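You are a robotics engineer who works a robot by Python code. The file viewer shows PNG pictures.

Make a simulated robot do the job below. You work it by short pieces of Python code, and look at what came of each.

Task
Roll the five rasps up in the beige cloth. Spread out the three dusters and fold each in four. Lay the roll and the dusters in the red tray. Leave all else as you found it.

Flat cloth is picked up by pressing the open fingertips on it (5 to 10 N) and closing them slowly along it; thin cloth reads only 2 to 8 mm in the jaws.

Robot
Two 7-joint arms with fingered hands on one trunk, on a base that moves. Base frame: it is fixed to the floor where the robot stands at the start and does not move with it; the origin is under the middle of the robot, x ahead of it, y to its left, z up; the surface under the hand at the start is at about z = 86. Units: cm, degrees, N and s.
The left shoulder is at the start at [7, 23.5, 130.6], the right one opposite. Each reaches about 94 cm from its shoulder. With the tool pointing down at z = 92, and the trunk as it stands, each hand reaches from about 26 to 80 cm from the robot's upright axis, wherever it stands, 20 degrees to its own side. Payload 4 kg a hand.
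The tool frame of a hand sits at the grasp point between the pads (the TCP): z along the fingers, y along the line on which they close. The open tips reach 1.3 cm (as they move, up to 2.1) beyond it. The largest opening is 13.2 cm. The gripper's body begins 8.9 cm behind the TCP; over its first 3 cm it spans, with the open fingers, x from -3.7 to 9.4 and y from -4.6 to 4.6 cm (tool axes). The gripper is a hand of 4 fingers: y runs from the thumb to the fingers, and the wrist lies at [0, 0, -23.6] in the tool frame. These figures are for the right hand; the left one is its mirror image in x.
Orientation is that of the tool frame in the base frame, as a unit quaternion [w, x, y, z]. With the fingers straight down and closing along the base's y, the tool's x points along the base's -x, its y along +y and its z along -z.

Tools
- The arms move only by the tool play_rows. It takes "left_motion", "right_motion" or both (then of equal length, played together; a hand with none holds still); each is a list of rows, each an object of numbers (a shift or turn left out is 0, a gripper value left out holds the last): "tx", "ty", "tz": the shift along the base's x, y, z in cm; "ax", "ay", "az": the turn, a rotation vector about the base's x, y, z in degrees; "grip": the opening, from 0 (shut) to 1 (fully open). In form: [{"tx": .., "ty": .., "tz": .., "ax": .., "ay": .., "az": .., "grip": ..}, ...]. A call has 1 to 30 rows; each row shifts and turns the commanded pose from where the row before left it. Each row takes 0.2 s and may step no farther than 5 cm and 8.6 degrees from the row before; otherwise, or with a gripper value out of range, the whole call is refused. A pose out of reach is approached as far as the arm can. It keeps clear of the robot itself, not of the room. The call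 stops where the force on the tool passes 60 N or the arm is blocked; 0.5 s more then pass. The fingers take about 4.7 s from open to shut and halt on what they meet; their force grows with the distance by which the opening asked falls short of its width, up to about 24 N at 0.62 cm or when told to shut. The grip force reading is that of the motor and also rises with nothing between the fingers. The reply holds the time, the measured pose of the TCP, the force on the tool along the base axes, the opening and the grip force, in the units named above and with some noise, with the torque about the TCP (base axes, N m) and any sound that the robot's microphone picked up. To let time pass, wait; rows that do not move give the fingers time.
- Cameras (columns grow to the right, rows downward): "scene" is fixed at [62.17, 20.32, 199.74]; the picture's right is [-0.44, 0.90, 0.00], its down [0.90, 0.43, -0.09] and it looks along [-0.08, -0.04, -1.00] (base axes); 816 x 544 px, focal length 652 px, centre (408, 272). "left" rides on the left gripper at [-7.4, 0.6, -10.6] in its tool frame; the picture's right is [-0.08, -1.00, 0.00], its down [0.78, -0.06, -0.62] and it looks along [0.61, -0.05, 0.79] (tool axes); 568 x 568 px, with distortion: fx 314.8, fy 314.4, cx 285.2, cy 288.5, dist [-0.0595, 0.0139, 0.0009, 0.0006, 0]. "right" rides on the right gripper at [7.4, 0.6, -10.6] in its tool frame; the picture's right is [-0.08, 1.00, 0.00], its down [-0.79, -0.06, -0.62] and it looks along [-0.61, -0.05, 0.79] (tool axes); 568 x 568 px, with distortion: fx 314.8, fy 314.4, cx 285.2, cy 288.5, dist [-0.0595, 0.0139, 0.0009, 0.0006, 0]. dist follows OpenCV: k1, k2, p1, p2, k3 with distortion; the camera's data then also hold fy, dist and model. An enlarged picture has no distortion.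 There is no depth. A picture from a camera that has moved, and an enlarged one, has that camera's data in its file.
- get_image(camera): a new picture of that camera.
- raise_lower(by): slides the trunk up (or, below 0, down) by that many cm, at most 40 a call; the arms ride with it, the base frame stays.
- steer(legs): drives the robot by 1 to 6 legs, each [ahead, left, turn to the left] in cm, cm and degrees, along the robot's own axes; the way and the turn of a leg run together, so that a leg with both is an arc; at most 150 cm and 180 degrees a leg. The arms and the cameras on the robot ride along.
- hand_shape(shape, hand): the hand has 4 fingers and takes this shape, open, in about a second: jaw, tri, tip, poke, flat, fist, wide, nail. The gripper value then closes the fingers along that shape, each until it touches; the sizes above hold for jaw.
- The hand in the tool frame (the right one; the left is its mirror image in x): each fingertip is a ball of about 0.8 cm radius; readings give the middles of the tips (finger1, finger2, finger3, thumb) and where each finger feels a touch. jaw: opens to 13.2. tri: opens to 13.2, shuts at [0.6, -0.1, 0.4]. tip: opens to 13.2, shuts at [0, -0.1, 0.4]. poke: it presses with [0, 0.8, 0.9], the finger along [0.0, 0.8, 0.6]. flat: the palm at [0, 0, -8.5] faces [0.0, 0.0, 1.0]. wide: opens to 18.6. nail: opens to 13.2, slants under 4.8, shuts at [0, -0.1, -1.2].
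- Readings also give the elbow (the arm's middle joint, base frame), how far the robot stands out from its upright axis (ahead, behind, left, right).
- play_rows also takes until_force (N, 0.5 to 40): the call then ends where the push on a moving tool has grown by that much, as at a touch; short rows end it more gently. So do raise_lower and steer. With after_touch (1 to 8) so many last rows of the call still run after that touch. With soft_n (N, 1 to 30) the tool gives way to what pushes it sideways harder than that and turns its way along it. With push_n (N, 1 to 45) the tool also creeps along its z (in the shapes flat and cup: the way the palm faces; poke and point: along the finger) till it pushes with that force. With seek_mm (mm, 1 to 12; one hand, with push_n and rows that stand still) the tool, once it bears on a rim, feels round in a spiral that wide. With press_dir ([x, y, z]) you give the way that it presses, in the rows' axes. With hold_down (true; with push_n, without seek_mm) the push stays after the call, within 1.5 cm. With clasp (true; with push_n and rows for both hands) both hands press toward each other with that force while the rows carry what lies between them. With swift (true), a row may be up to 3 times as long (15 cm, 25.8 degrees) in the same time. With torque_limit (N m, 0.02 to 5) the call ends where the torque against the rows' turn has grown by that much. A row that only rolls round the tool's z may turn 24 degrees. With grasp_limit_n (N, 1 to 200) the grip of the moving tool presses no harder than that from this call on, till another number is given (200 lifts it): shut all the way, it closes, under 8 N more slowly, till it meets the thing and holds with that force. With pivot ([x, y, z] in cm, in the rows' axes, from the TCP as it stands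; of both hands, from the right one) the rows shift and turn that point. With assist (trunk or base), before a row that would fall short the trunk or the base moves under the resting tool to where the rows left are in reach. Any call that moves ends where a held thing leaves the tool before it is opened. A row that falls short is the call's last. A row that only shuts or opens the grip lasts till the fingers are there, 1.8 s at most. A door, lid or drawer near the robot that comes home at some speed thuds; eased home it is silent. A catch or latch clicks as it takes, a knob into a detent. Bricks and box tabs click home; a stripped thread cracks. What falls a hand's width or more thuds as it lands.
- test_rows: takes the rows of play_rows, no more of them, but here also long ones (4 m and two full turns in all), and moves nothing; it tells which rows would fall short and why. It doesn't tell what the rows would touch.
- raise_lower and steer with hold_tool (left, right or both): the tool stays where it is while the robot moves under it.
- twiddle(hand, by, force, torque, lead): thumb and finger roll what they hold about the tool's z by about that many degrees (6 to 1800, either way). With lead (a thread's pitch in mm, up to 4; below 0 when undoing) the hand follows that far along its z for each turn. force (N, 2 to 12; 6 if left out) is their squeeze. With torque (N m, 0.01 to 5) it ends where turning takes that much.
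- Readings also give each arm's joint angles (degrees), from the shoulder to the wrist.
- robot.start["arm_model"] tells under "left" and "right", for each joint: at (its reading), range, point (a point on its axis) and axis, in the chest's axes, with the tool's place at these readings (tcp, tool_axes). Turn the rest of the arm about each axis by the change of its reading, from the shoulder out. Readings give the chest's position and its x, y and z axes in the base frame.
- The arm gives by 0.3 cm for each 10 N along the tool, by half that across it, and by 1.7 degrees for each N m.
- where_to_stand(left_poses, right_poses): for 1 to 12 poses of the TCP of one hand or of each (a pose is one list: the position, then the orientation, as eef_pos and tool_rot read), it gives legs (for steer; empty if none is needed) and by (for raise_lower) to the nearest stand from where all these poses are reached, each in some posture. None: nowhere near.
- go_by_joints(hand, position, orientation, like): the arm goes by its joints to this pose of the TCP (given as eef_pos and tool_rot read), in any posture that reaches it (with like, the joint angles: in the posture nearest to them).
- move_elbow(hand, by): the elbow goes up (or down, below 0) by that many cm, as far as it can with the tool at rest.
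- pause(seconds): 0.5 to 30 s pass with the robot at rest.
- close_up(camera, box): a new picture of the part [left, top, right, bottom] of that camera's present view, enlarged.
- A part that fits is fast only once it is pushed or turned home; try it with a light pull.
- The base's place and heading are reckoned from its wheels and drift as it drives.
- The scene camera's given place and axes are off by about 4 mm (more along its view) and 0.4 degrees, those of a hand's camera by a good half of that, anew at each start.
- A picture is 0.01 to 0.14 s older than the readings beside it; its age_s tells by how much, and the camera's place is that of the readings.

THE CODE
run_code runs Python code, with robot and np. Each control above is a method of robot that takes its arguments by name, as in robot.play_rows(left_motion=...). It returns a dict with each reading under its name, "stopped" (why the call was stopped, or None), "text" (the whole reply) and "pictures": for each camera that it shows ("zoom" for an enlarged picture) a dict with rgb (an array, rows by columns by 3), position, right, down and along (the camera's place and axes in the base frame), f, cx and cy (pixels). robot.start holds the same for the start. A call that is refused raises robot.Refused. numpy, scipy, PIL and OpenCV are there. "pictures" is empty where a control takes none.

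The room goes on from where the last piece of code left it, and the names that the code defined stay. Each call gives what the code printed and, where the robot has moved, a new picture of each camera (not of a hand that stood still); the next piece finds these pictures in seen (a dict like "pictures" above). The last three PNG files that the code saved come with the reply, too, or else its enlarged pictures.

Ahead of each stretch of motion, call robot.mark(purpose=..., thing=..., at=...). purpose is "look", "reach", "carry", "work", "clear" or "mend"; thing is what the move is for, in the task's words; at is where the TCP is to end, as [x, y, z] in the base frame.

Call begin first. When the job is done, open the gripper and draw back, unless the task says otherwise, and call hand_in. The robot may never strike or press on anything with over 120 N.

Request:
begin()

```text
The code runs in /workdir/runs/start0.
time_s: 0.0
left_eef_pos: [34.8, 43.58, 105.65]
left_tool_rot: [-0.004, -0.003, 1.0, -0.002]
left_force: [0.0, 0.0, 0.0]
left_wrist_torque: [0.0, 0.0, 0.0]
left_opening: 13.19
left_grasp_force: 0.0
left_shape: jaw
left_fingertips: [[-2.35, 7.46, 0.52], [0.06, 7.35, 0.49], [2.27, 7.32, 0.49], [-0.02, -7.63, 0.47]]
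left_joint angles: [1.5, 115.8, -6.1, 130.7, -69.6, 16.9, -137.8]
left_elbow: [9.71, 55.0, 145.51]
right_eef_pos: [47.95, 7.0, 104.1]
right_tool_rot: [0.002, -0.002, 1.0, 0.001]
right_force: [0.0, 0.0, 0.0]
right_wrist_torque: [0.0, 0.0, 0.0]
right_opening: 13.19
right_grasp_force: 0.0
right_shape: jaw
right_fingertips: [[2.32, 7.44, 0.49], [-0.08, 7.38, 0.48], [-2.33, 7.37, 0.56], [-0.02, -7.45, 0.41]]
right_joint angles: [113.1, -1.0, -109.7, 92.2, -68.8, 22.0, 93.1]
right_elbow: [39.31, -19.99, 143.29]
trunk travel left (down, up): [-78.6, 15.4]
robot x, y, heading: [-0.03, 0.08, -0.1]
stands out: [52.0, 29.0, 64.0, 30.0]
chest position: [0.39, 0.27, 130.61]
chest axes: [[1.0, 0.0, -0.0029], [0.0, 1.0, -0.002], [0.0029, 0.002, 1.0]]
at 0 s; pictures: scene, right, left
```

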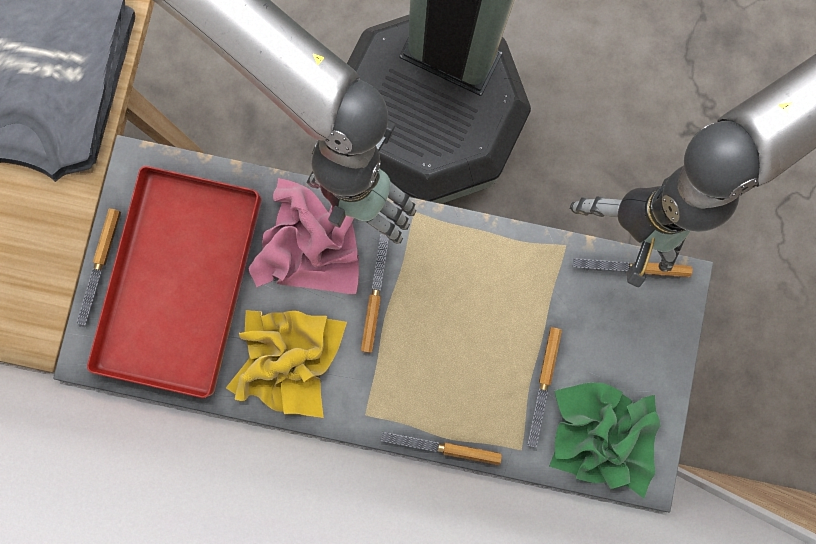

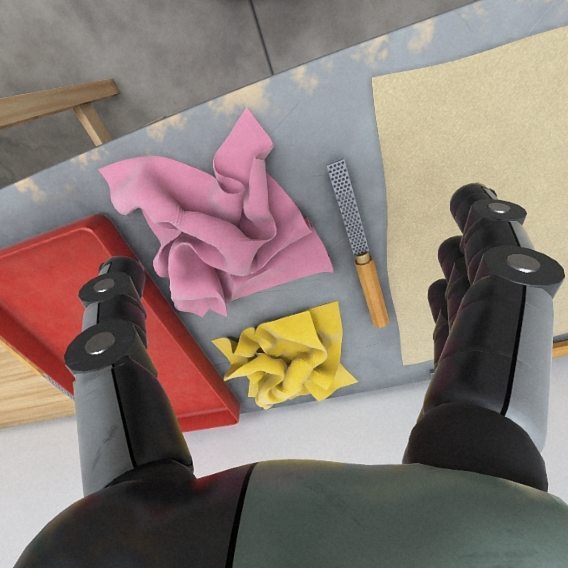

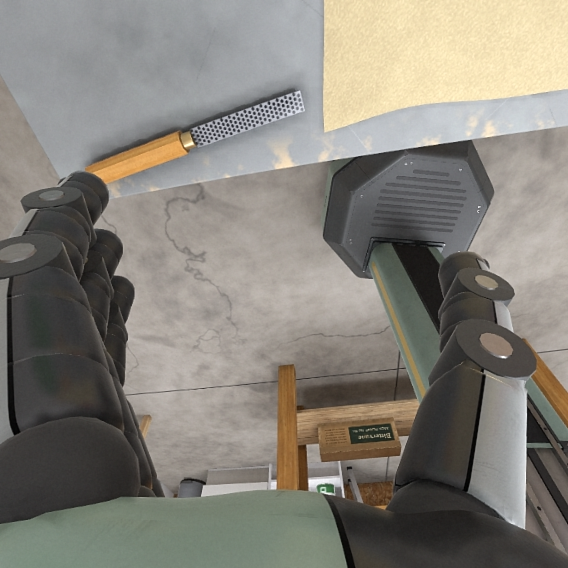

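```python
import numpy as np, cv2, json
from PIL import Image
print(robot.start.keys())
for k,v in robot.start['pictures'].items():
    print(k,{a:(b if a!='rgb' else b.shape) for a,b in v.items()})
print(robot.start['arm_model'])
print(robot.start.get('text'))
r=robot.close_up(camera='scene',box=[40,120,400,460])
Image.fromarray(r['pictures']['zoom']['rgb']).save('a.png')
print({a:(b if a!='rgb' else b.shape) for a,b in r['pictures']['zoom'].items()})
r=robot.close_up(camera='scene',box=[340,180,730,520])
Image.fromarray(r['pictures']['zoom']['rgb']).save('b.png')
```

```text
dict_keys(['stopped', 'text', 'time_s', 'left_eef_pos', 'left_tool_rot', 'left_force', 'left_wrist_torque', 'left_opening', 'left_grasp_force', 'left_shape', 'left_fingertips', 'left_joint angles', 'left_elbow', 'right_eef_pos', 'right_tool_rot', 'right_force', 'right_wrist_torque', 'right_opening', 'right_grasp_force', 'right_shape', 'right_fingertips', 'right_joint angles', 'right_elbow', 'trunk travel left (down, up)', 'robot x, y, heading', 'stands out', 'chest position', 'chest axes', 'pictures', 'arm_model'])
scene {'position': array([ 62.17,  20.32, 199.74]), 'right': array([-0.4358,  0.9   ,  0.    ]), 'down': array([ 0.8966,  0.4341, -0.087 ]), 'along': array([-0.0783, -0.0379, -0.9962]), 'f': 651.5, 'cx': 408.0, 'cy': 272.0, 'age_s': 0.116, 'rgb': (544, 816, 3)}
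right {'position': array([ 40.59,   7.41, 114.66]), 'right': array([0.0741, 0.9973, 0.0023]), 'down': array([ 0.7828, -0.0596,  0.6195]), 'along': array([ 0.6179, -0.0441, -0.785 ]), 'f': 314.8, 'cx': 285.2, 'cy': 288.5, 'fy': 314.4, 'dist': array([-0.0595,  0.0139,  0.0009,  0.0006,  0.    ]), 'model': 'radial', 'age_s': 0.124, 'rgb': (568, 568, 3)}
left {'position': array([ 42.21,  44.2 , 116.1 ]), 'right': array([ 0.0826, -0.9966,  0.0041]), 'down': array([-0.7797, -0.062 ,  0.6231]), 'along': array([-0.6208, -0.0547, -0.7821]), 'f': 314.8, 'cx': 285.2, 'cy': 288.5, 'fy': 314.4, 'dist': array([-0.0595,  0.0139,  0.0009,  0.0006,  0.    ]), 'model': 'radial', 'age_s': 0.101, 'rgb': (568, 568, 3)}
{'left': {'at': [1.48, 115.84, -6.07, 130.66, -69.61, 16.89, -137.8], 'range': [[-66.0, 170.0], [-23.0, 147.0], [-147.0, 147.0], [2.0, 144.0], [-84.0, 84.0], [-115.0, 115.0], [-172.0, 172.0]], 'point': [[6.62, 15.96, 0.08], [6.62, 23.29, 0.09], [6.49, 32.66, 4.65], [9.32, 54.66, 15.08], [32.74, 41.47, 6.59], [34.24, 43.17, -0.92], [34.22, 43.16, -6.42]], 'axis': [[0.0, -1.0, -0.002], [0.9996, -0.0001, 0.0287], [0.0125, -0.8991, -0.4375], [-0.08, 0.4352, -0.8968], [-0.6399, -0.7122, -0.2886], [-0.7443, 0.6679, 0.002], [0.0029, 0.0002, 1.0]], 'slides': [False, False, False, False, False, False, False], 'tcp': [34.17, 43.16, -24.56], 'tool_axes': [[-1.0, -0.0051, 0.0029], [-0.0051, 1.0, -0.0002], [-0.0029, -0.0002, -1.0]]}, 'right': {'at': [113.1, -0.97, -109.68, 92.15, -68.8, 22.0, 93.13], 'range': [[-66.0, 170.0], [-23.0, 147.0], [-147.0, 147.0], [2.0, 144.0], [-84.0, 84.0], [-115.0, 115.0], [-172.0, 172.0]], 'point': [[6.62, -16.49, 0.01], [6.62, -23.82, 0.0], [16.19, -23.65, 4.12], [38.9, -20.3, 12.73], [44.15, 6.22, 4.74], [47.14, 6.44, -2.51], [47.19, 6.48, -8.01]], 'axis':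 [[0.0, -1.0, -0.002], [0.395, 0.0019, -0.9187], [0.9186, 0.0161, 0.395], [-0.3771, 0.335, 0.8635], [0.9224, 0.0514, 0.3829], [-0.0582, 0.9983, 0.0062], [0.0087, 0.0067, -0.9999]], 'slides': [False, False, False, False, False, False, False], 'tcp': [47.35, 6.6, -26.15], 'tool_axes': [[-1.0, -0.0035, -0.0087], [-0.0035, 1.0, 0.0066], [0.0087, 0.0067, -0.9999]]}}
time_s: 0.0
left_eef_pos: [34.8, 43.58, 105.65]
left_tool_rot: [-0.004, -0.003, 1.0, -0.002]
left_force: [0.0, 0.0, 0.0]
left_wrist_torque: [0.0, 0.0, 0.0]
left_opening: 13.19
left_grasp_force: 0.0
left_shape: jaw
left_fingertips: [[-2.35, 7.46, 0.52], [0.06, 7.35, 0.49], [2.27, 7.32, 0.49], [-0.02, -7.63, 0.47]]
left_joint angles: [1.5, 115.8, -6.1, 130.7, -69.6, 16.9, -137.8]
left_elbow: [9.71, 55.0, 145.51]
right_eef_pos: [47.95, 7.0, 104.1]
right_tool_rot: [0.002, -0.002, 1.0, 0.001]
right_force: [0.0, 0.0, 0.0]
right_wrist_torque: [0.0, 0.0, 0.0]
right_opening: 13.19
right_grasp_force: 0.0
right_shape: jaw
right_fingertips: [[2.32, 7.44, 0.49], [-0.08, 7.38, 0.48], [-2.33, 7.37, 0.56], [-0.02, -7.45, 0.41]]
right_joint angles: [113.1, -1.0, -109.7, 92.2, -68.8, 22.0, 93.1]
right_elbow: [39.31, -19.99, 143.29]
trunk travel left (down, up): [-78.6, 15.4]
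robot x, y, heading: [-0.03, 0.08, -0.1]
stands out: [52.0, 29.0, 64.0, 30.0]
chest position: [0.39, 0.27, 130.61]
chest axes: [[1.0, 0.0, -0.0029], [0.0, 1.0, -0.002], [0.0029, 0.002, 1.0]]
{'position': array([ 62.17,  20.32, 199.74]), 'right': array([-0.4358,  0.9   ,  0.    ]), 'down': array([ 0.8966,  0.4341, -0.087 ]), 'along': array([-0.0783, -0.0379, -0.9962]), 'f': 1042.5, 'cx': 652.8, 'cy': 243.2, 'age_s': 0.116, 'rgb': (544, 816, 3)}
at 0 s; pictures: a.png, b.png
```

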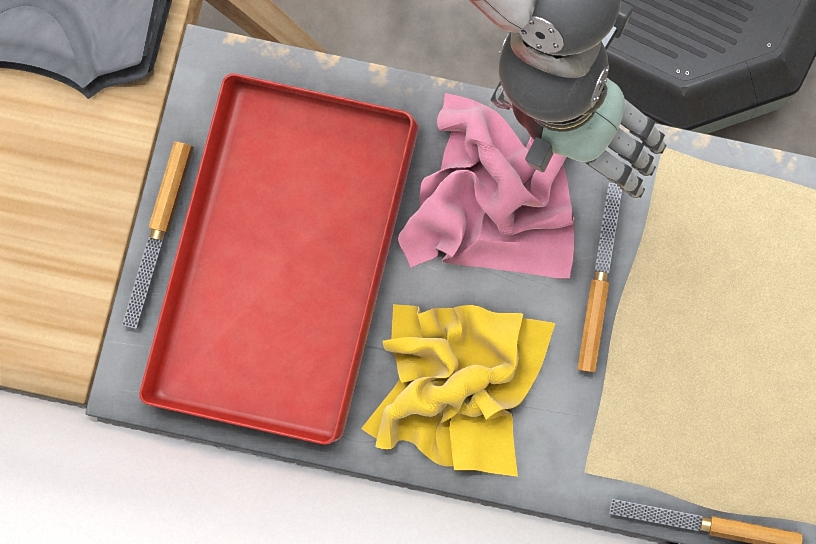

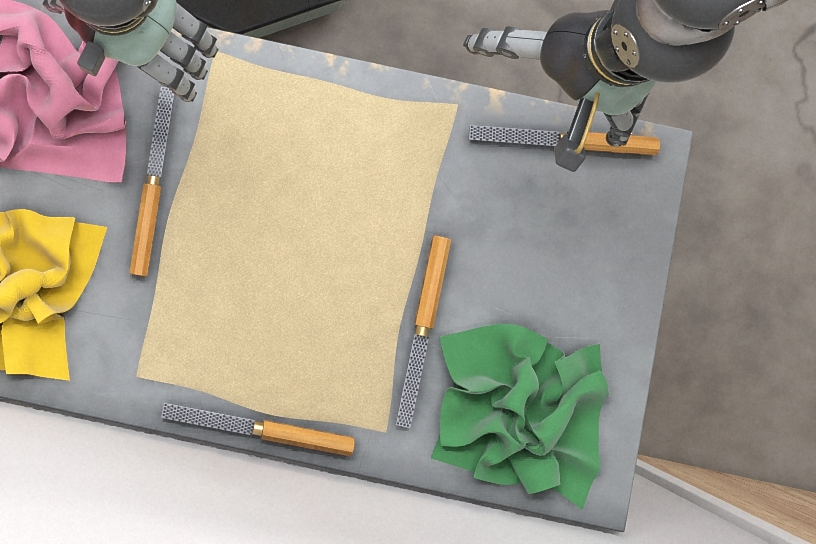

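```python
import numpy as np, cv2
from PIL import Image, ImageDraw
from scipy.spatial.transform import Rotation as Rot
np.set_printoptions(precision=2,suppress=True,linewidth=160)
def ray(c,u,v):
    fx=c['f']; fy=c.get('fy',fx)
    if 'dist' in c and c['dist'] is not None:
        K=np.array([[fx,0,c['cx']],[0,fy,c['cy']],[0,0,1.]])
        p=cv2.undistortPoints(np.array([[[u,v]]],float),K,np.array(c['dist'],float))[0,0]
    else: p=np.array([(u-c['cx'])/fx,(v-c['cy'])/fy])
    d=np.array(c['right'])*p[0]+np.array(c['down'])*p[1]+np.array(c['along'])
    return np.array(c['position'],float),d/np.linalg.norm(d)
def px2w(c,u,v,z):
    o,d=ray(c,u,v); return o+d*(z-o[2])/d[2]
def w2px(c,P):
    P=np.atleast_2d(np.array(P,float))-np.array(c['position'])
    x=P@np.array(c['right']);y=P@np.array(c['down']);z=P@np.array(c['along'])
    z=np.where(z<1e-3,np.nan,z)
    x=x/z;y=y/z
    if 'dist' in c and c['dist'] is not None:
        k1,k2,p1,p2,k3=c['dist'];r2=x*x+y*y
        s=1+k1*r2+k2*r2*r2+k3*r2**3
        x,y=x*s+2*p1*x*y+p2*(r2+2*x*x),y*s+p1*(r2+2*y*y)+2*p2*x*y
    return np.stack([c['f']*x+c['cx'],c.get('fy',c['f'])*y+c['cy']],-1)
def tri(obs):
    A=np.zeros((3,3));b=np.zeros(3);R=[]
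    for c,u,v in obs:
        o,d=ray(c,u,v);M=np.eye(3)-np.outer(d,d);A+=M;b+=M@o;R.append((M,o))
    p=np.linalg.solve(A,b)
    return p,[round(float(np.linalg.norm(M@(p-o))),2) for M,o in R]
S0=robot.start['pictures']
sc,rc,lc=S0['scene'],S0['right'],S0['left']
print('cloth corner near right',tri([(sc,414,214),(rc,372,77)]))
print('cloth corner far right',tri([(sc,366,415),(rc,402,365)]))
print('cloth corner near left',tri([(sc,567,245),(lc,324,132)]))
print('pink corner',tri([(sc,357,294),(rc,333,271)]))
print('yellow corner',tri([(sc,347,321),(rc,339,301)]))
print('yellow corner',tri([(sc,324,417),(rc,358,381)]))
print('rasp tip',tri([(sc,573,263),(lc,302,101)]))
print('tray corner',tri([(sc,258,193),(rc,103,214)]), tri([(sc,211,396),(rc,240,424)]))
for n,(u,v) in dict(t1=(118,135),t2=(712,262),t3=(669,512),t4=(54,378)).items(): print(n,px2w(sc,u,v,86))
```

```text
cloth corner near right (array([43.26, 13.07, 88.05]), [0.75, 0.75])
cloth corner far right (array([78.26, 20.86, 86.49]), [0.67, 0.67])
cloth corner near left (array([35.76, 39.67, 82.38]), [0.18, 0.18])
pink corner (array([60.4 , 10.45, 87.3 ]), [0.7, 0.7])
yellow corner (array([65.28, 11.12, 86.7 ]), [0.92, 0.92])
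yellow corner (array([81.76, 14.69, 86.35]), [0.8, 0.8])
rasp tip (array([38.16, 42.13, 81.58]), [0.14, 0.14])
tray corner (array([ 52.6 , -13.71,  84.25]), [1.0, 1.0]) (array([86.56, -3.69, 89.76]), [0.67, 0.67])
t1 [ 53.7 -41.3  86. ]
t2 [28.4  63.24 86.  ]
t3 [70.73 73.7  86.  ]
t4 [ 96.43 -31.05  86.  ]
at 0 s; pictures: none, as the robot has not moved
```

```python
TH=np.radians(13.6); EA=np.array([np.cos(TH),np.sin(TH),0]); EB=np.array([-np.sin(TH),np.cos(TH),0]); EZ=np.array([0,0,1.])
def T2W(a,b,z): return EA*a+EB*b+EZ*z
def W2T(p): p=np.array(p,float); return np.array([p@EA,p@EB,p[2]])
def ortho(c,a0,a1,b0,b1,z,s=10,grid=5,name=None,pts=None):
    # picture: right = +b, down = +a
    bs=b0+(np.arange(int((b1-b0)*s))+.5)/s; As=a0+(np.arange(int((a1-a0)*s))+.5)/s
    B,A=np.meshgrid(bs,As)
    P=A.reshape(-1,1)*EA+B.reshape(-1,1)*EB+z*EZ
    uv=np.nan_to_num(w2px(c,P),nan=-1e4).astype(np.float32)
    im=cv2.remap(c['rgb'],uv[:,0].reshape(A.shape),uv[:,1].reshape(A.shape),cv2.INTER_CUBIC)
    raw=im.copy()
    I=Image.fromarray(im);d=ImageDraw.Draw(I,'RGBA')
    if grid:
        for a in np.arange(np.ceil(a0/grid)*grid,a1,grid):
            d.line([(0,(a-a0)*s),(I.width,(a-a0)*s)],fill=(0,0,255,50));d.text((2,(a-a0)*s),'%g'%a,fill=(0,0,160,255))
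        for b in np.arange(np.ceil(b0/grid)*grid,b1,grid):
            d.line([((b-b0)*s,0),((b-b0)*s,I.height)],fill=(0,0,255,50));d.text(((b-b0)*s+2,2),'%g'%b,fill=(0,0,160,255))
    for p in (pts or []):
        x,y=(p[1]-b0)*s,(p[0]-a0)*s; d.ellipse([x-3,y-3,x+3,y+3],outline=(255,0,0,255))
    if name:I.save(name)
    return raw
def zoomT(a0,a1,b0,b1,z=86,cam='scene',ref=None):
    c=ref or sc
    uv=w2px(c,[T2W(a,b,z) for a in(a0,a1) for b in (b0,b1)])
    H,W=c['rgb'].shape[:2]
    box=[int(max(0,uv[:,0].min()-3)),int(max(0,uv[:,1].min()-3)),int(min(W,uv[:,0].max()+3)),int(min(H,uv[:,1].max()+3))]
    return robot.close_up(camera=cam,box=box)['pictures']['zoom']
def look(a0,a1,b0,b1,z=86,name='o.png',s=None,grid=5,pts=None):
    c=zoomT(a0,a1,b0,b1,z); s=s or min(1100/(b1-b0),900/(a1-a0))
    return c,ortho(c,a0,a1,b0,b1,z,s=s,grid=grid,name=name,pts=pts)
ortho(sc,35,92,-60,62,86,s=11,name='o.png')
look(38,90,-58,0,name='o1.png');look(38,90,-3,58,name='o2.png');
```

```text
at 0 s; pictures: o.png, o1.png, o2.png
```

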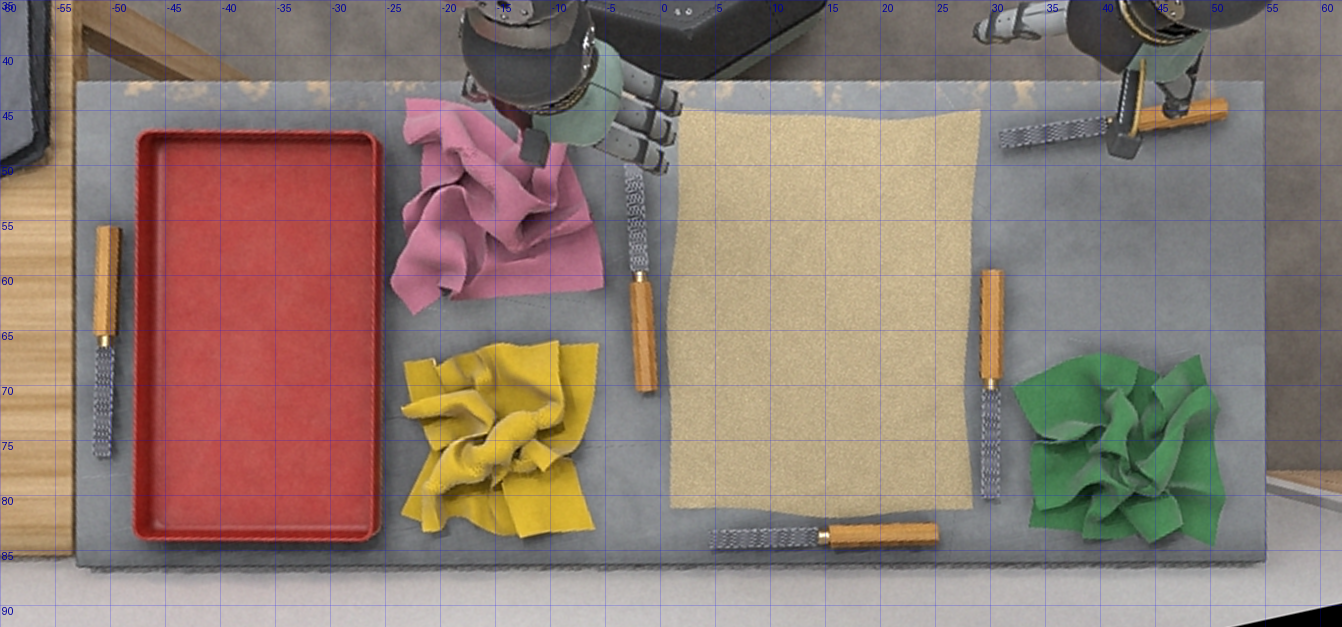

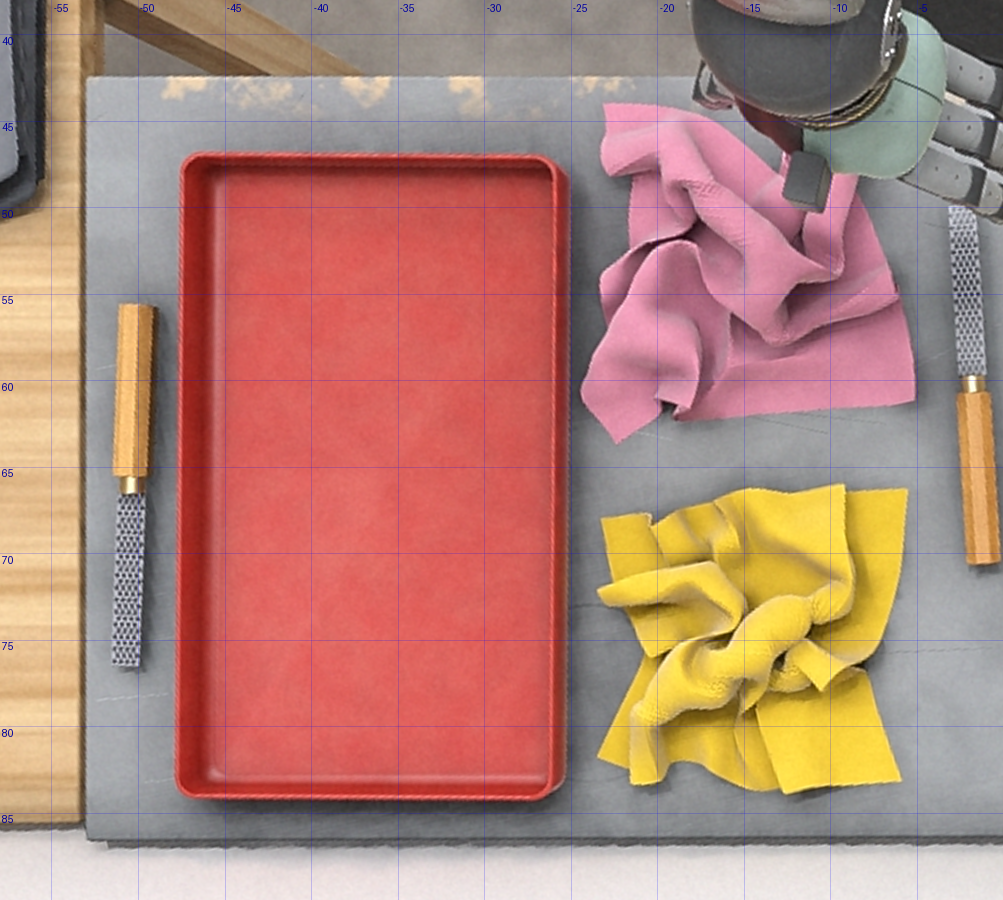

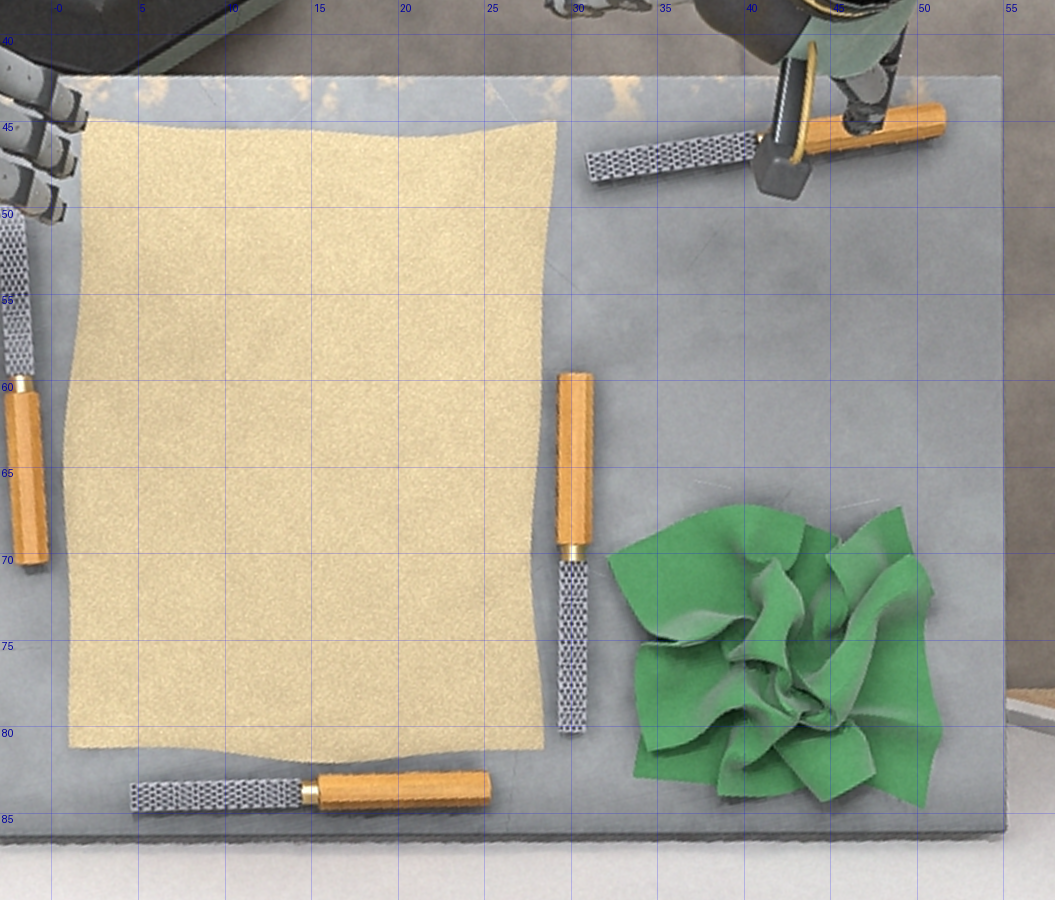

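```python
r=robot.close_up(camera='scene',box=[620,400,816,544]); Image.fromarray(r['pictures']['zoom']['rgb']).save('a.png')
r=robot.close_up(camera='right',box=[200,250,500,500]); Image.fromarray(r['pictures']['zoom']['rgb']).save('b.png')
r=robot.close_up(camera='left',box=[60,30,340,240]); Image.fromarray(r['pictures']['zoom']['rgb']).save('c.png')
for u,v in [(680,463),(816,492),(680,470),(816,535)]:
    print([W2T(px2w(sc,u,v,z)) for z in (0,10,86)])
print(W2T(sc['position']))
```

```text
[array([87.08, 93.39,  0.  ]), array([85.99, 88.97, 10.  ]), array([77.66, 55.39, 86.  ])]
[array([ 86.82, 134.62,  -0.  ]), array([ 85.74, 128.13,  10.  ]), array([77.51, 78.87, 86.  ])]
[array([89.1 , 93.75,  0.  ]), array([87.91, 89.32, 10.  ]), array([78.81, 55.6 , 86.  ])]
[array([ 99.15, 136.59,   0.  ]), array([ 97.45, 130.01,  10.  ]), array([84.53, 79.99, 86.  ])]
[ 65.2    5.13 199.74]
at 0 s; pictures: a.png, b.png, c.png
```

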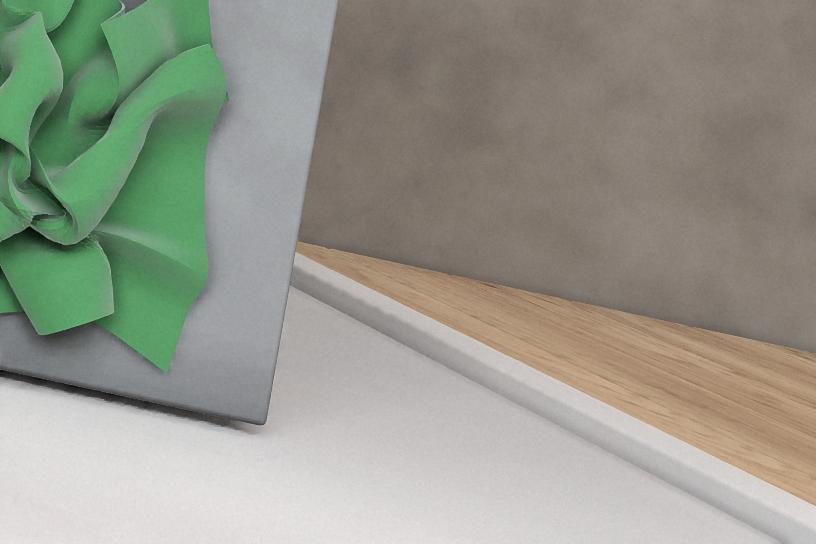

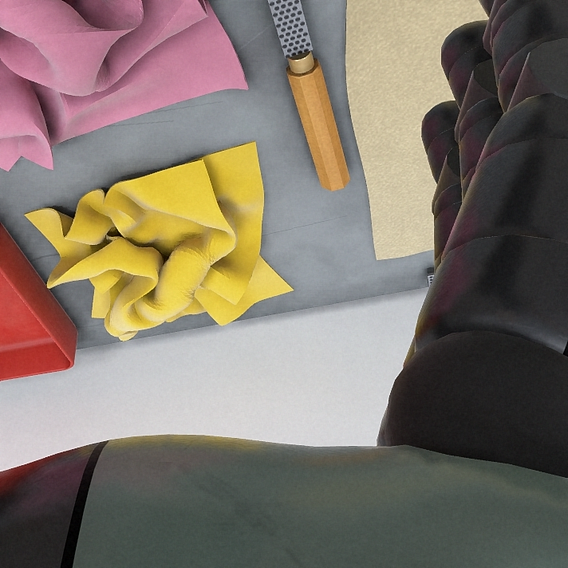

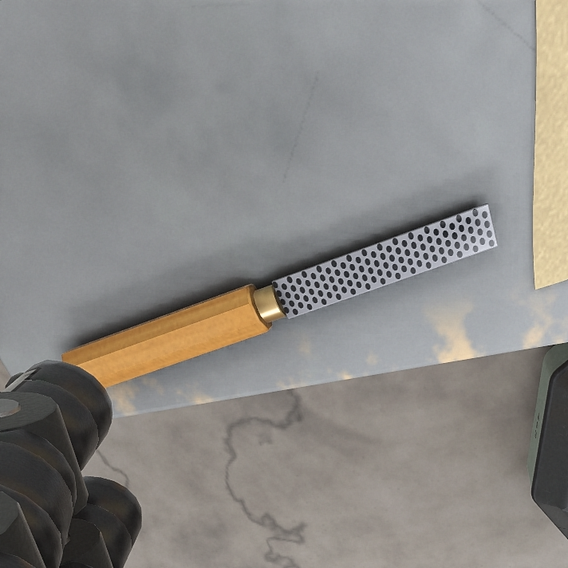

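```python
for u,v in [(440,202),(500,177),(530,105),(505,42),(360,32)]:
    print('base',[W2T(px2w(sc,u,v,z)) for z in (10,25)])
AM=robot.start['arm_model']
def q2R(q): return Rot.from_quat([q[1],q[2],q[3],q[0]]).as_matrix()
def R2q(R):
    q=Rot.from_matrix(R).as_quat(); return [float(q[3]),float(q[0]),float(q[1]),float(q[2])]
def fk(h,q):
    m=AM[h];R=np.eye(3);t=np.zeros(3);pts=[];axs=[]
    for i in range(7):
        p=np.array(m['point'][i]);a=np.array(m['axis'][i]);a=a/np.linalg.norm(a)
        pts.append(R@p+t);axs.append(R@a)
        Ri=Rot.from_rotvec(a*np.radians(q[i]-m['at'][i])).as_matrix()
        t=R@(p-Ri@p)+t;R=R@Ri
    return R@np.array(m['tcp'])+t,R@np.array(m['tool_axes']).T,np.array(pts),np.array(axs)
RT=np.stack([EA,EB,EZ],1)   # table -> base
def ori(yaw=180,lean=0,side=0):
    # table-frame tool orientation. yaw: heading of tool y (thumb->fingers) from +a toward +b; lean>0: fingers point ahead (+a); side>0: fingers point to +b
    y=np.array([np.cos(np.radians(yaw)),np.sin(np.radians(yaw)),0]);z=np.array([0,0,-1.]);x=np.cross(y,z)
    R=np.stack([x,y,z],1)
    return Rot.from_rotvec(np.radians([side,-lean,0])).as_matrix()@R
def pose7(p,R): return [float(v) for v in RT@np.array(p,float)]+R2q(RT@R)
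print(ori(180,20)[:,2],ori(180,0,20)[:,2])
L=[pose7([46.3,44,87],ori(187)),pose7([66,30,87],ori(270)),pose7([83.7,18,87],ori(180,22)),pose7([80,24,87],ori(270,10)),pose7([46,24,87],ori(180)),pose7([80,48,87],ori(270,10))]
Rr=[pose7([63,-1.8,87],ori(90)),pose7([62,-50.4,87],ori(90)),pose7([80,5,87],ori(90,10)),pose7([46,5,87],ori(180)),pose7([76,-38,89],ori(90,10)),pose7([50,28,87],ori(180))]
print(robot.where_to_stand(left_poses=L,right_poses=Rr))
```

```text
base [array([26.75,  6.46, 10.  ]), array([29.79,  6.35, 25.  ])]
base [array([15.64, 22.26, 10.  ]), array([19.56, 20.91, 25.  ])]
base [array([-7.71, 26.65, 10.  ]), array([-1.95, 24.95, 25.  ])]
base [array([-25.25,  15.46,  10.  ]), array([-18.1 ,  14.64,  25.  ])]
base [array([-19.03, -27.97,  10.  ]), array([-12.37, -25.35,  25.  ])]
[ 0.34  0.   -0.94] [ 0.    0.34 -0.94]
{'stopped': None, 'text': 'legs: [[37.5, 22.5, 0.0], [0.0, 0.0, 15.0]]\nby: 10.0', 'legs': [[37.5, 22.5, 0.0], [0.0, 0.0, 15.0]], 'by': 10.0, 'pictures': {}}
at 0 s; pictures: scene
```

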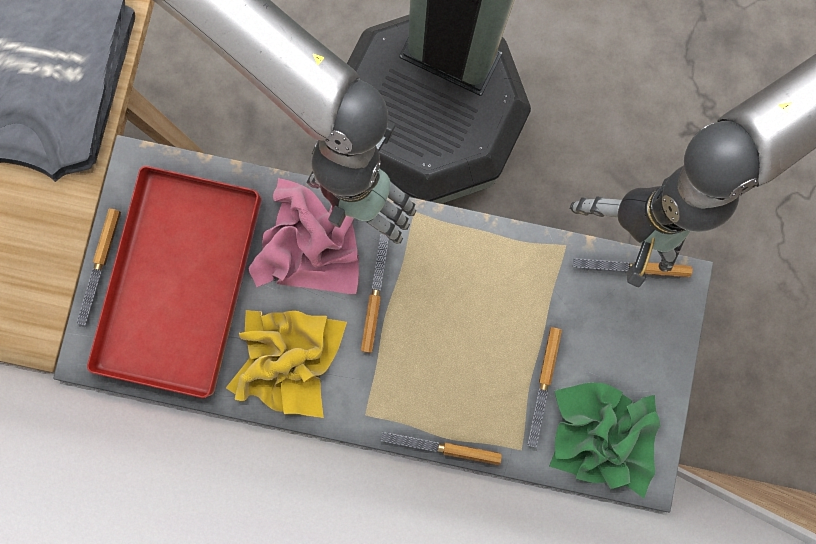

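```python
from scipy.optimize import least_squares
def ik(h,p,R,q0=None,n=12,margin=3,rng=np.random.default_rng(0)):
    # p,R in chest axes
    m=AM[h];lo=np.array(m['range'])[:,0]+margin;hi=np.array(m['range'])[:,1]-margin;sol=[]
    for k in range(n):
        q=np.clip(np.array(q0 if (k==0 and q0 is not None) else rng.uniform(lo,hi),float),lo,hi)
        for it in range(70):
            P,Rr,pts,axs=fk(h,q)
            e=np.r_[p-P,20*Rot.from_matrix(R@Rr.T).as_rotvec()]
            if np.linalg.norm(e)<0.03:break
            J=np.r_[np.cross(axs,P-pts).T,20*axs.T]
            free=np.ones(7)
            for _ in range(3):
                Jf=J*free;dq=np.degrees(Jf.T@np.linalg.solve(Jf@Jf.T+4*np.eye(6),e))
                bad=((q<=lo+1e-6)&(dq<0))|((q>=hi-1e-6)&(dq>0))
                if not bad.any():break
                free[bad]=0
            dq*=min(1,25/max(1e-9,np.abs(dq).max()));q=np.clip(q+dq,lo,hi)
        sol.append((np.linalg.norm(e),q,pts[3]))
    sol.sort(key=lambda s:s[0]);return sol
tests={'left':{'R1':([46.3,44,87],ori(187)),'R2':([66,30,87],ori(270)),'R2b':([66,30,87],ori(90)),'R3':([83.7,18,87],ori(180,22)),'far':([80,24,87],ori(180,15)),'near':([46,24,87],ori(180)),'green':([80,48,87],ori(180,10)),'lr':([57,0,87],ori(180))},
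'right':{'R4':([63,-1.8,87],ori(90)),'R4b':([63,-1.8,87],ori(270)),'R5':([62,-50.4,87],ori(90)),'R5b':([62,-50.4,87],ori(270)),'far':([80,5,87],ori(180,15)),'near':([46,5,87],ori(180)),'tray':([76,-38,89],ori(180,10)),'rl':([57,28,87],ori(180))}}
for stand in [(9,13,130.6),(12,10,130.6),(12,10,138)]:
    print(stand)
    for h in tests:
        for k,(p,R) in tests[h].items():
            s=ik(h,np.array(p)-np.array(stand)-[.4,.2,0],R,q0=AM[h]['at'],n=5)
            print('  ',h,k,round(s[0][0],2),s[0][1].round(),s[0][2].round(),sum(x[0]<.1 for x in s))
```

```text
(9, 13, 130.6)
   left R1 0.01 [-63. 132.  24. 126. -43.  -9. -20.] [29. 48.  9.] 2
   left R2 0.0 [  84.   28. -103.   81.  -73.   -3.   53.] [39. 37. -4.] 1
   left R2b 0.03 [  78.   28.  -94.   79.  -79.   -8. -130.] [38. 37. -6.] 1
   left R3 1.41 [ 76. -20.  80.   5.  60.   0. 108.] [39. 14. -8.] 0
   left far 0.0 [ 41. -13. -13.  57.  51. -83. 146.] [ 31.  15. -23.] 3
   left near 7.65 [-63. 144.  32. 133. -31.  -8. -10.] [34. 42. 11.] 0
   left green 0.0 [ 53.  -1.  16.  42.  65. -77. 105.] [ 36.  23. -18.] 2
   left lr 0.01 [  98.  -18. -127.   73.  -53.   18.    5.] [39. 10.  3.] 1
   right R4 0.0 [  99.   22. -128.   92.  -55.    7.   69.] [ 40. -34.   3.] 1
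   right R4b 0.0 [ 107.   14. -144.   94.  -40.   14. -102.] [ 40. -30.   8.] 1
   right R5 0.01 [ 92.  27. 131.  49.  57.  28.  96.] [ 37. -42.  -1.] 4
   right R5b 0.96 [  98.   55. -144.   55.  -50.   28. -169.] [ 28. -51.   1.] 0
   right far 0.0 [ 45. -20.  -6.  49.  62. -74. 134.] [ 32. -12. -21.] 5
   right near 0.0 [ 105.   11. -134.  121.  -47.   -6.   12.] [ 40. -28.   7.] 1
   right tray 0.01 [ 97.  16. 144.  51.  43.  28.   9.] [ 40. -35.   2.] 3
   right rl 0.02 [  93.  -20. -122.   66.  -60.   16.   -1.] [38. -9.  0.] 1
(12, 10, 130.6)
   left R1 0.0 [ 102.   70. -132.  128.  -62.  -15.  -30.] [21. 55.  1.] 4
   left R2 0.03 [ 80.  35. -97.  89. -77.  -8.  53.] [36. 41. -5.] 2
   left R2b 0.0 [  75.   36.  -90.   88.  -81.  -11. -129.] [36. 41. -7.] 1
   left R3 0.0 [  81.   11. -103.   58.  -58.  -16.  -44.] [41. 27. -6.] 2
   left far 0.01 [ 42. -19.   1.  59.  81. -72. 107.] [ 31.  12. -22.] 1
   left near 0.01 [  81.   35. -107.  128.  -77.  -19.    2.] [36. 41. -6.] 1
   left green 0.01 [ 99.  -1. 144.  63.  39.  20.  17.] [41. 25.  3.] 2
   left lr 0.02 [  86.   -7. -109.   81.  -71.   -0.   -2.] [41. 16. -3.] 1
   right R4 0.03 [  99.   20. -126.   97.  -56.    4.   76.] [ 40. -33.   3.] 1
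   right R4b 0.0 [  85.   26. -105.   94.  -73.   -6. -112.] [ 39. -36.  -4.] 2
   right R5 0.0 [ 103.   61. -143.   67.  -53.   21.   10.] [ 25. -53.   2.] 3
   right R5b 0.0 [  32.   19.   50.   69.  -45. -109.   82.] [ 25. -37. -26.] 5
   right far 0.0 [ 48.  -1. -24.  54. -70. -78. -90.] [ 34. -22. -21.] 4
   right near 0.0 [  82.   18. -107.  121.  -77.  -16.   12.] [ 40. -32.  -6.] 2
   right tray 0.0 [ 79.  -1.  92.  54.  76. -15.  39.] [ 41. -26.  -6.] 4
   right rl 0.03 [ 77. -20. -97.  57. -81.  -9. -13.] [37. -9. -7.] 1
(12, 10, 138)
   left R1 0.0 [  72.   69. -111.  119.  -59.  -23.  -38.] [21. 55. -6.] 3
   left R2 0.0 [  14.   -2.   -3.   90.   -3. -104.  -84.] [ 18.  22. -33.] 3
   left R2b 0.0 [  16.    3.  -15.   88.   30. -105.   74.] [ 19.  25. -32.] 2
   left R3 3.22 [ 80. -20. 144.  34.  30.  26.  48.] [39. 13. -8.] 0
   left far 0.0 [  40.    8.  -24.   57.  -55.  -69. -107.] [ 31.  27. -24.] 4
   left near 0.0 [  66.   36. -103.  118.  -75.  -29.  -10.] [ 34.  41. -13.] 2
   left green 0.01 [  78.   32. -113.   46.  -51.    9.  -69.] [37. 39. -8.] 2
   left lr 0.01 [  28.  -15.  -61.   66.   81. -108.  160.] [ 23.  12. -28.] 3
   right R4 0.0 [  91.   17. -130.   89.  -50.    1.   73.] [ 41. -31.  -2.] 2
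   right R4b 0.0 [  17.  -18.   13.   85.  -70. -112.  150.] [ 19. -14. -31.] 3
   right R5 0.0 [  26.   20.   30.   63.   28.  -96. -153.] [ 23. -37. -28.] 4
   right R5b 0.0 [ 29.  26.  43.  54. -58. -93.  99.] [ 23. -41. -26.] 5
   right far 0.0 [ 34. -15. -17.  55.  33. -76. 168.] [ 28. -14. -26.] 3
   right near 0.0 [  95.    2. -138.  114.  -43.  -13.   15.] [ 41. -23.   1.] 3
   right tray 0.02 [  92.   40. -143.   59.  -34.   20.  -58.] [ 34. -45.  -2.] 2
   right rl 0.41 [ 59. -20. -82.  45. -80. -33. -30.] [ 34.  -9. -16.] 0
at 0 s; pictures: none, as the robot has not moved
```

```python
ST={'r':robot.start}
def upd(r):
    if 'left_eef_pos' in r: ST['r']=r
    return r
def cur(h):
    r=ST['r'];return W2T(r[h+'_eef_pos']),RT.T@q2R(r[h+'_tool_rot'])
def show(r=None,hs=('left','right')):
    r=r or ST['r']
    print('t',r['time_s'],'stopped',r['stopped'],'chest',r['chest position'])
    for h in hs:
        R=RT.T@q2R(r[h+'_tool_rot'])
        print(' ',h,'T',W2T(r[h+'_eef_pos']),'y',R[:,1],'z',R[:,2],'F',W2T(r[h+'_force']),'open',r[h+'_opening'],'gf',r[h+'_grasp_force'],'q',np.round(r[h+'_joint angles']))
    ex=[l for l in r['text'].split('\n') if not any(l.startswith(k) for k in ['time_s','left_eef','right_eef','left_tool','right_tool','left_force','right_force','left_wrist','right_wrist','left_open','right_open','left_grasp','right_grasp','left_shape','right_shape','left_fingertips','right_fingertips','left_joint','right_joint','left_elbow','right_elbow','trunk tr','robot x','stands','chest'])]
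    if ex: print('  >>',' | '.join(ex))
def mark(purpose,thing,p): robot.mark(purpose=purpose,thing=thing,at=[float(v) for v in RT@np.array(p,float)])
mark('reach','rasps',[47.3,54.6,105.6])
r=upd(robot.steer(legs=[[11.1,12.3,13.7]]));show();print(r['text'])
```

```text
t 1.3 stopped None chest [10.12, 14.62, 130.6]
  left T [ 47.26  54.92 105.52] y [-0.01  1.   -0.01] z [-0.01 -0.01 -1.  ] F [0.53 0.49 0.4 ] open 13.19 gf 0.0 q [   2.  116.   -6.  131.  -70.   17. -137.]
  right T [ 60.55  18.45 104.11] y [-0.01  1.   -0.  ] z [ 0. -0. -1.] F [0.07 0.29 0.  ] open 13.19 gf 0.1 q [ 113.   -0. -110.   93.  -69.   22.   94.]
time_s: 1.3
left_eef_pos: [33.02, 64.49, 105.52]
left_tool_rot: [-0.005, -0.123, 0.992, -0.005]
left_force: [0.4, 0.6, 0.4]
left_wrist_torque: [-0.08, 0.05, 0.01]
left_opening: 13.19
left_grasp_force: 0.0
left_shape: jaw
left_fingertips: [[-2.35, 7.46, 0.52], [0.06, 7.35, 0.49], [2.27, 7.32, 0.49], [-0.02, -7.63, 0.47]]
left_joint angles: [2.1, 115.9, -6.1, 131.4, -69.8, 17.0, -137.2]
left_elbow: [5.79, 69.21, 145.59]
right_eef_pos: [54.51, 32.17, 104.11]
right_tool_rot: [0.001, -0.123, 0.992, -0.001]
right_force: [0.0, 0.3, 0.0]
right_wrist_torque: [-0.01, 0.0, -0.01]
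right_opening: 13.19
right_grasp_force: 0.1
right_shape: jaw
right_fingertips: [[2.32, 7.44, 0.49], [-0.08, 7.38, 0.48], [-2.33, 7.37, 0.56], [-0.02, -7.45, 0.41]]
right_joint angles: [113.2, -0.5, -109.5, 93.0, -68.9, 21.8, 93.5]
right_elbow: [52.68, 3.29, 143.39]
trunk travel left (down, up): [-78.6, 15.4]
robot x, y, heading: [9.81, 13.62, 13.6]
stands out: [52.0, 29.0, 64.0, 29.0]
chest position: [10.12, 14.62, 130.6]
chest axes: [[0.9709, 0.2395, -0.0053], [-0.2396, 0.9709, -0.0072], [0.0034, 0.0083, 1.0]]
at 1 s; pictures: scene, right, left
```

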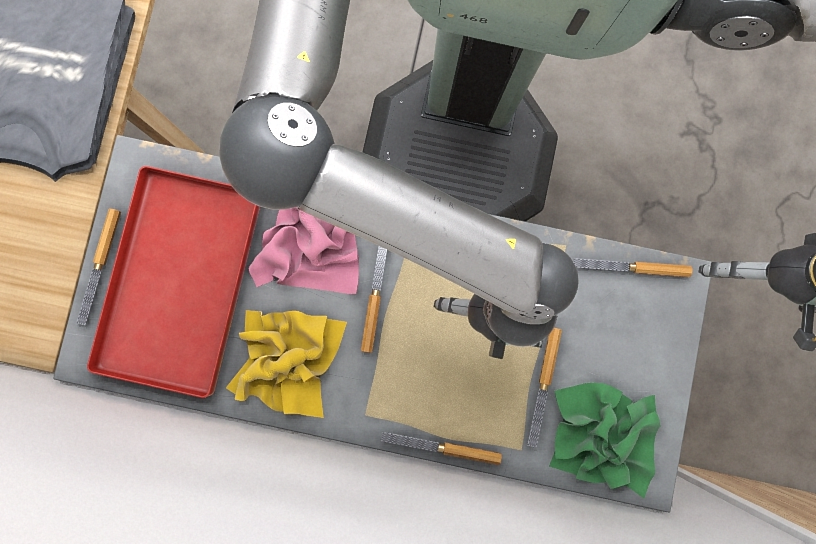

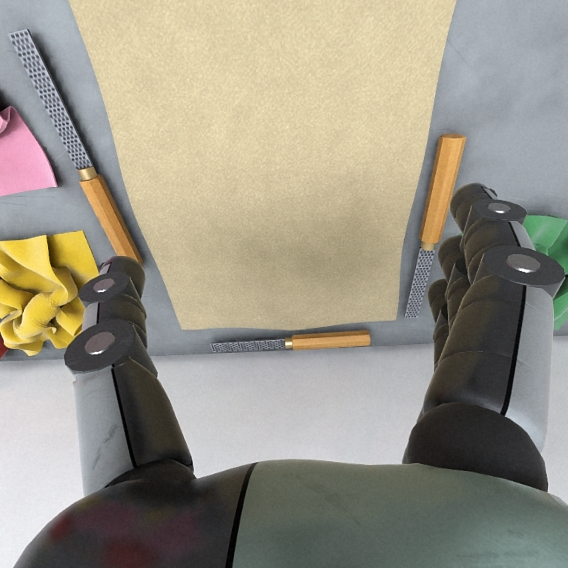

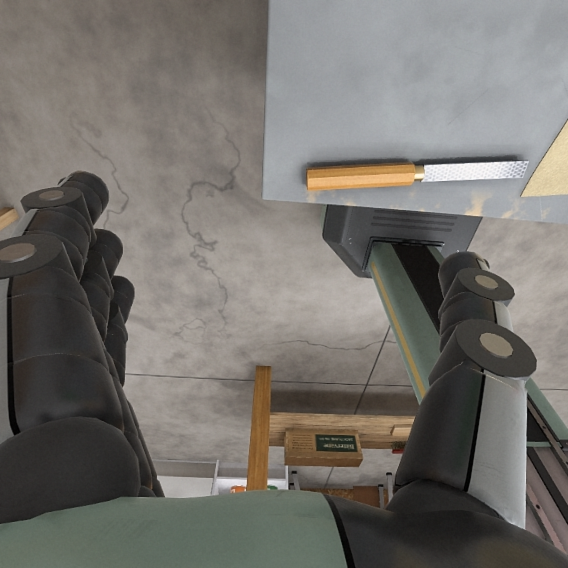

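```python
def gi(cam):
    r=robot.get_image(camera=cam);upd(r);return r['pictures'][cam]
sc1,rc1,lc1=gi('scene'),gi('right'),gi('left');show()
print(rc1['position'],seen['right']['position'],lc1['position'],seen['left']['position'])
ortho(rc1,48,90,-12,42,86,s=20,name='a.png');ortho(lc1,40,56,25,58,86,s=30,name='b.png')
def pt(c,u,v,z=86):return W2T(px2w(c,u,v,z))
for z in (85.5,86,86.5,87):
    print(z,'clothFR',pt(rc1,183,330,z)-pt(sc,366,415.5,z),'FL',pt(rc1,396,320,z)-pt(sc,522.5,449.5,z),'pink',pt(rc1,57,187,z)-pt(sc,357.5,294,z),'| NL',pt(lc1,521,197,z)-pt(sc,567,245,z),'corner',pt(lc1,263,199,z)-pt(sc,712.5,262,z))
ortho(sc1,40,56,25,58,86,s=30,name='c.png');
```

```text
t 1.3 stopped None chest [10.12, 14.62, 130.6]
  left T [ 47.26  54.92 105.52] y [-0.01  1.   -0.01] z [-0.01 -0.01 -1.  ] F [0.53 0.49 0.4 ] open 13.19 gf 0.0 q [   2.  116.   -6.  131.  -70.   17. -137.]
  right T [ 60.55  18.45 104.11] y [-0.01  1.   -0.  ] z [ 0. -0. -1.] F [0.07 0.29 0.  ] open 13.19 gf 0.1 q [ 113.   -0. -110.   93.  -69.   22.   94.]
[ 47.24  30.85 114.64] [ 47.24  30.85 114.64] [ 40.06  66.93 115.98] [ 40.06  66.93 115.98]
85.5 clothFR [0.82 1.98 0.  ] FL [0.9  2.31 0.  ] pink [0.92 0.82 0.  ] | NL [-0.24  0.4   0.  ] corner [-0.51  1.41  0.  ]
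86 clothFR [0.39 2.23 0.  ] FL [0.47 2.21 0.  ] pink [0.75 1.17 0.  ] | NL [-0.17  0.92  0.  ] corner [-0.4   1.62  0.  ]
86.5 clothFR [-0.04  2.48  0.  ] FL [0.04 2.1  0.  ] pink [0.58 1.52 0.  ] | NL [-0.09  1.45  0.  ] corner [-0.29  1.82  0.  ]
87 clothFR [-0.46  2.74  0.  ] FL [-0.38  2.    0.  ] pink [0.41 1.87 0.  ] | NL [-0.02  1.98  0.  ] corner [-0.18  2.02  0.  ]
at 1 s; pictures: a.png, b.png, c.png
```

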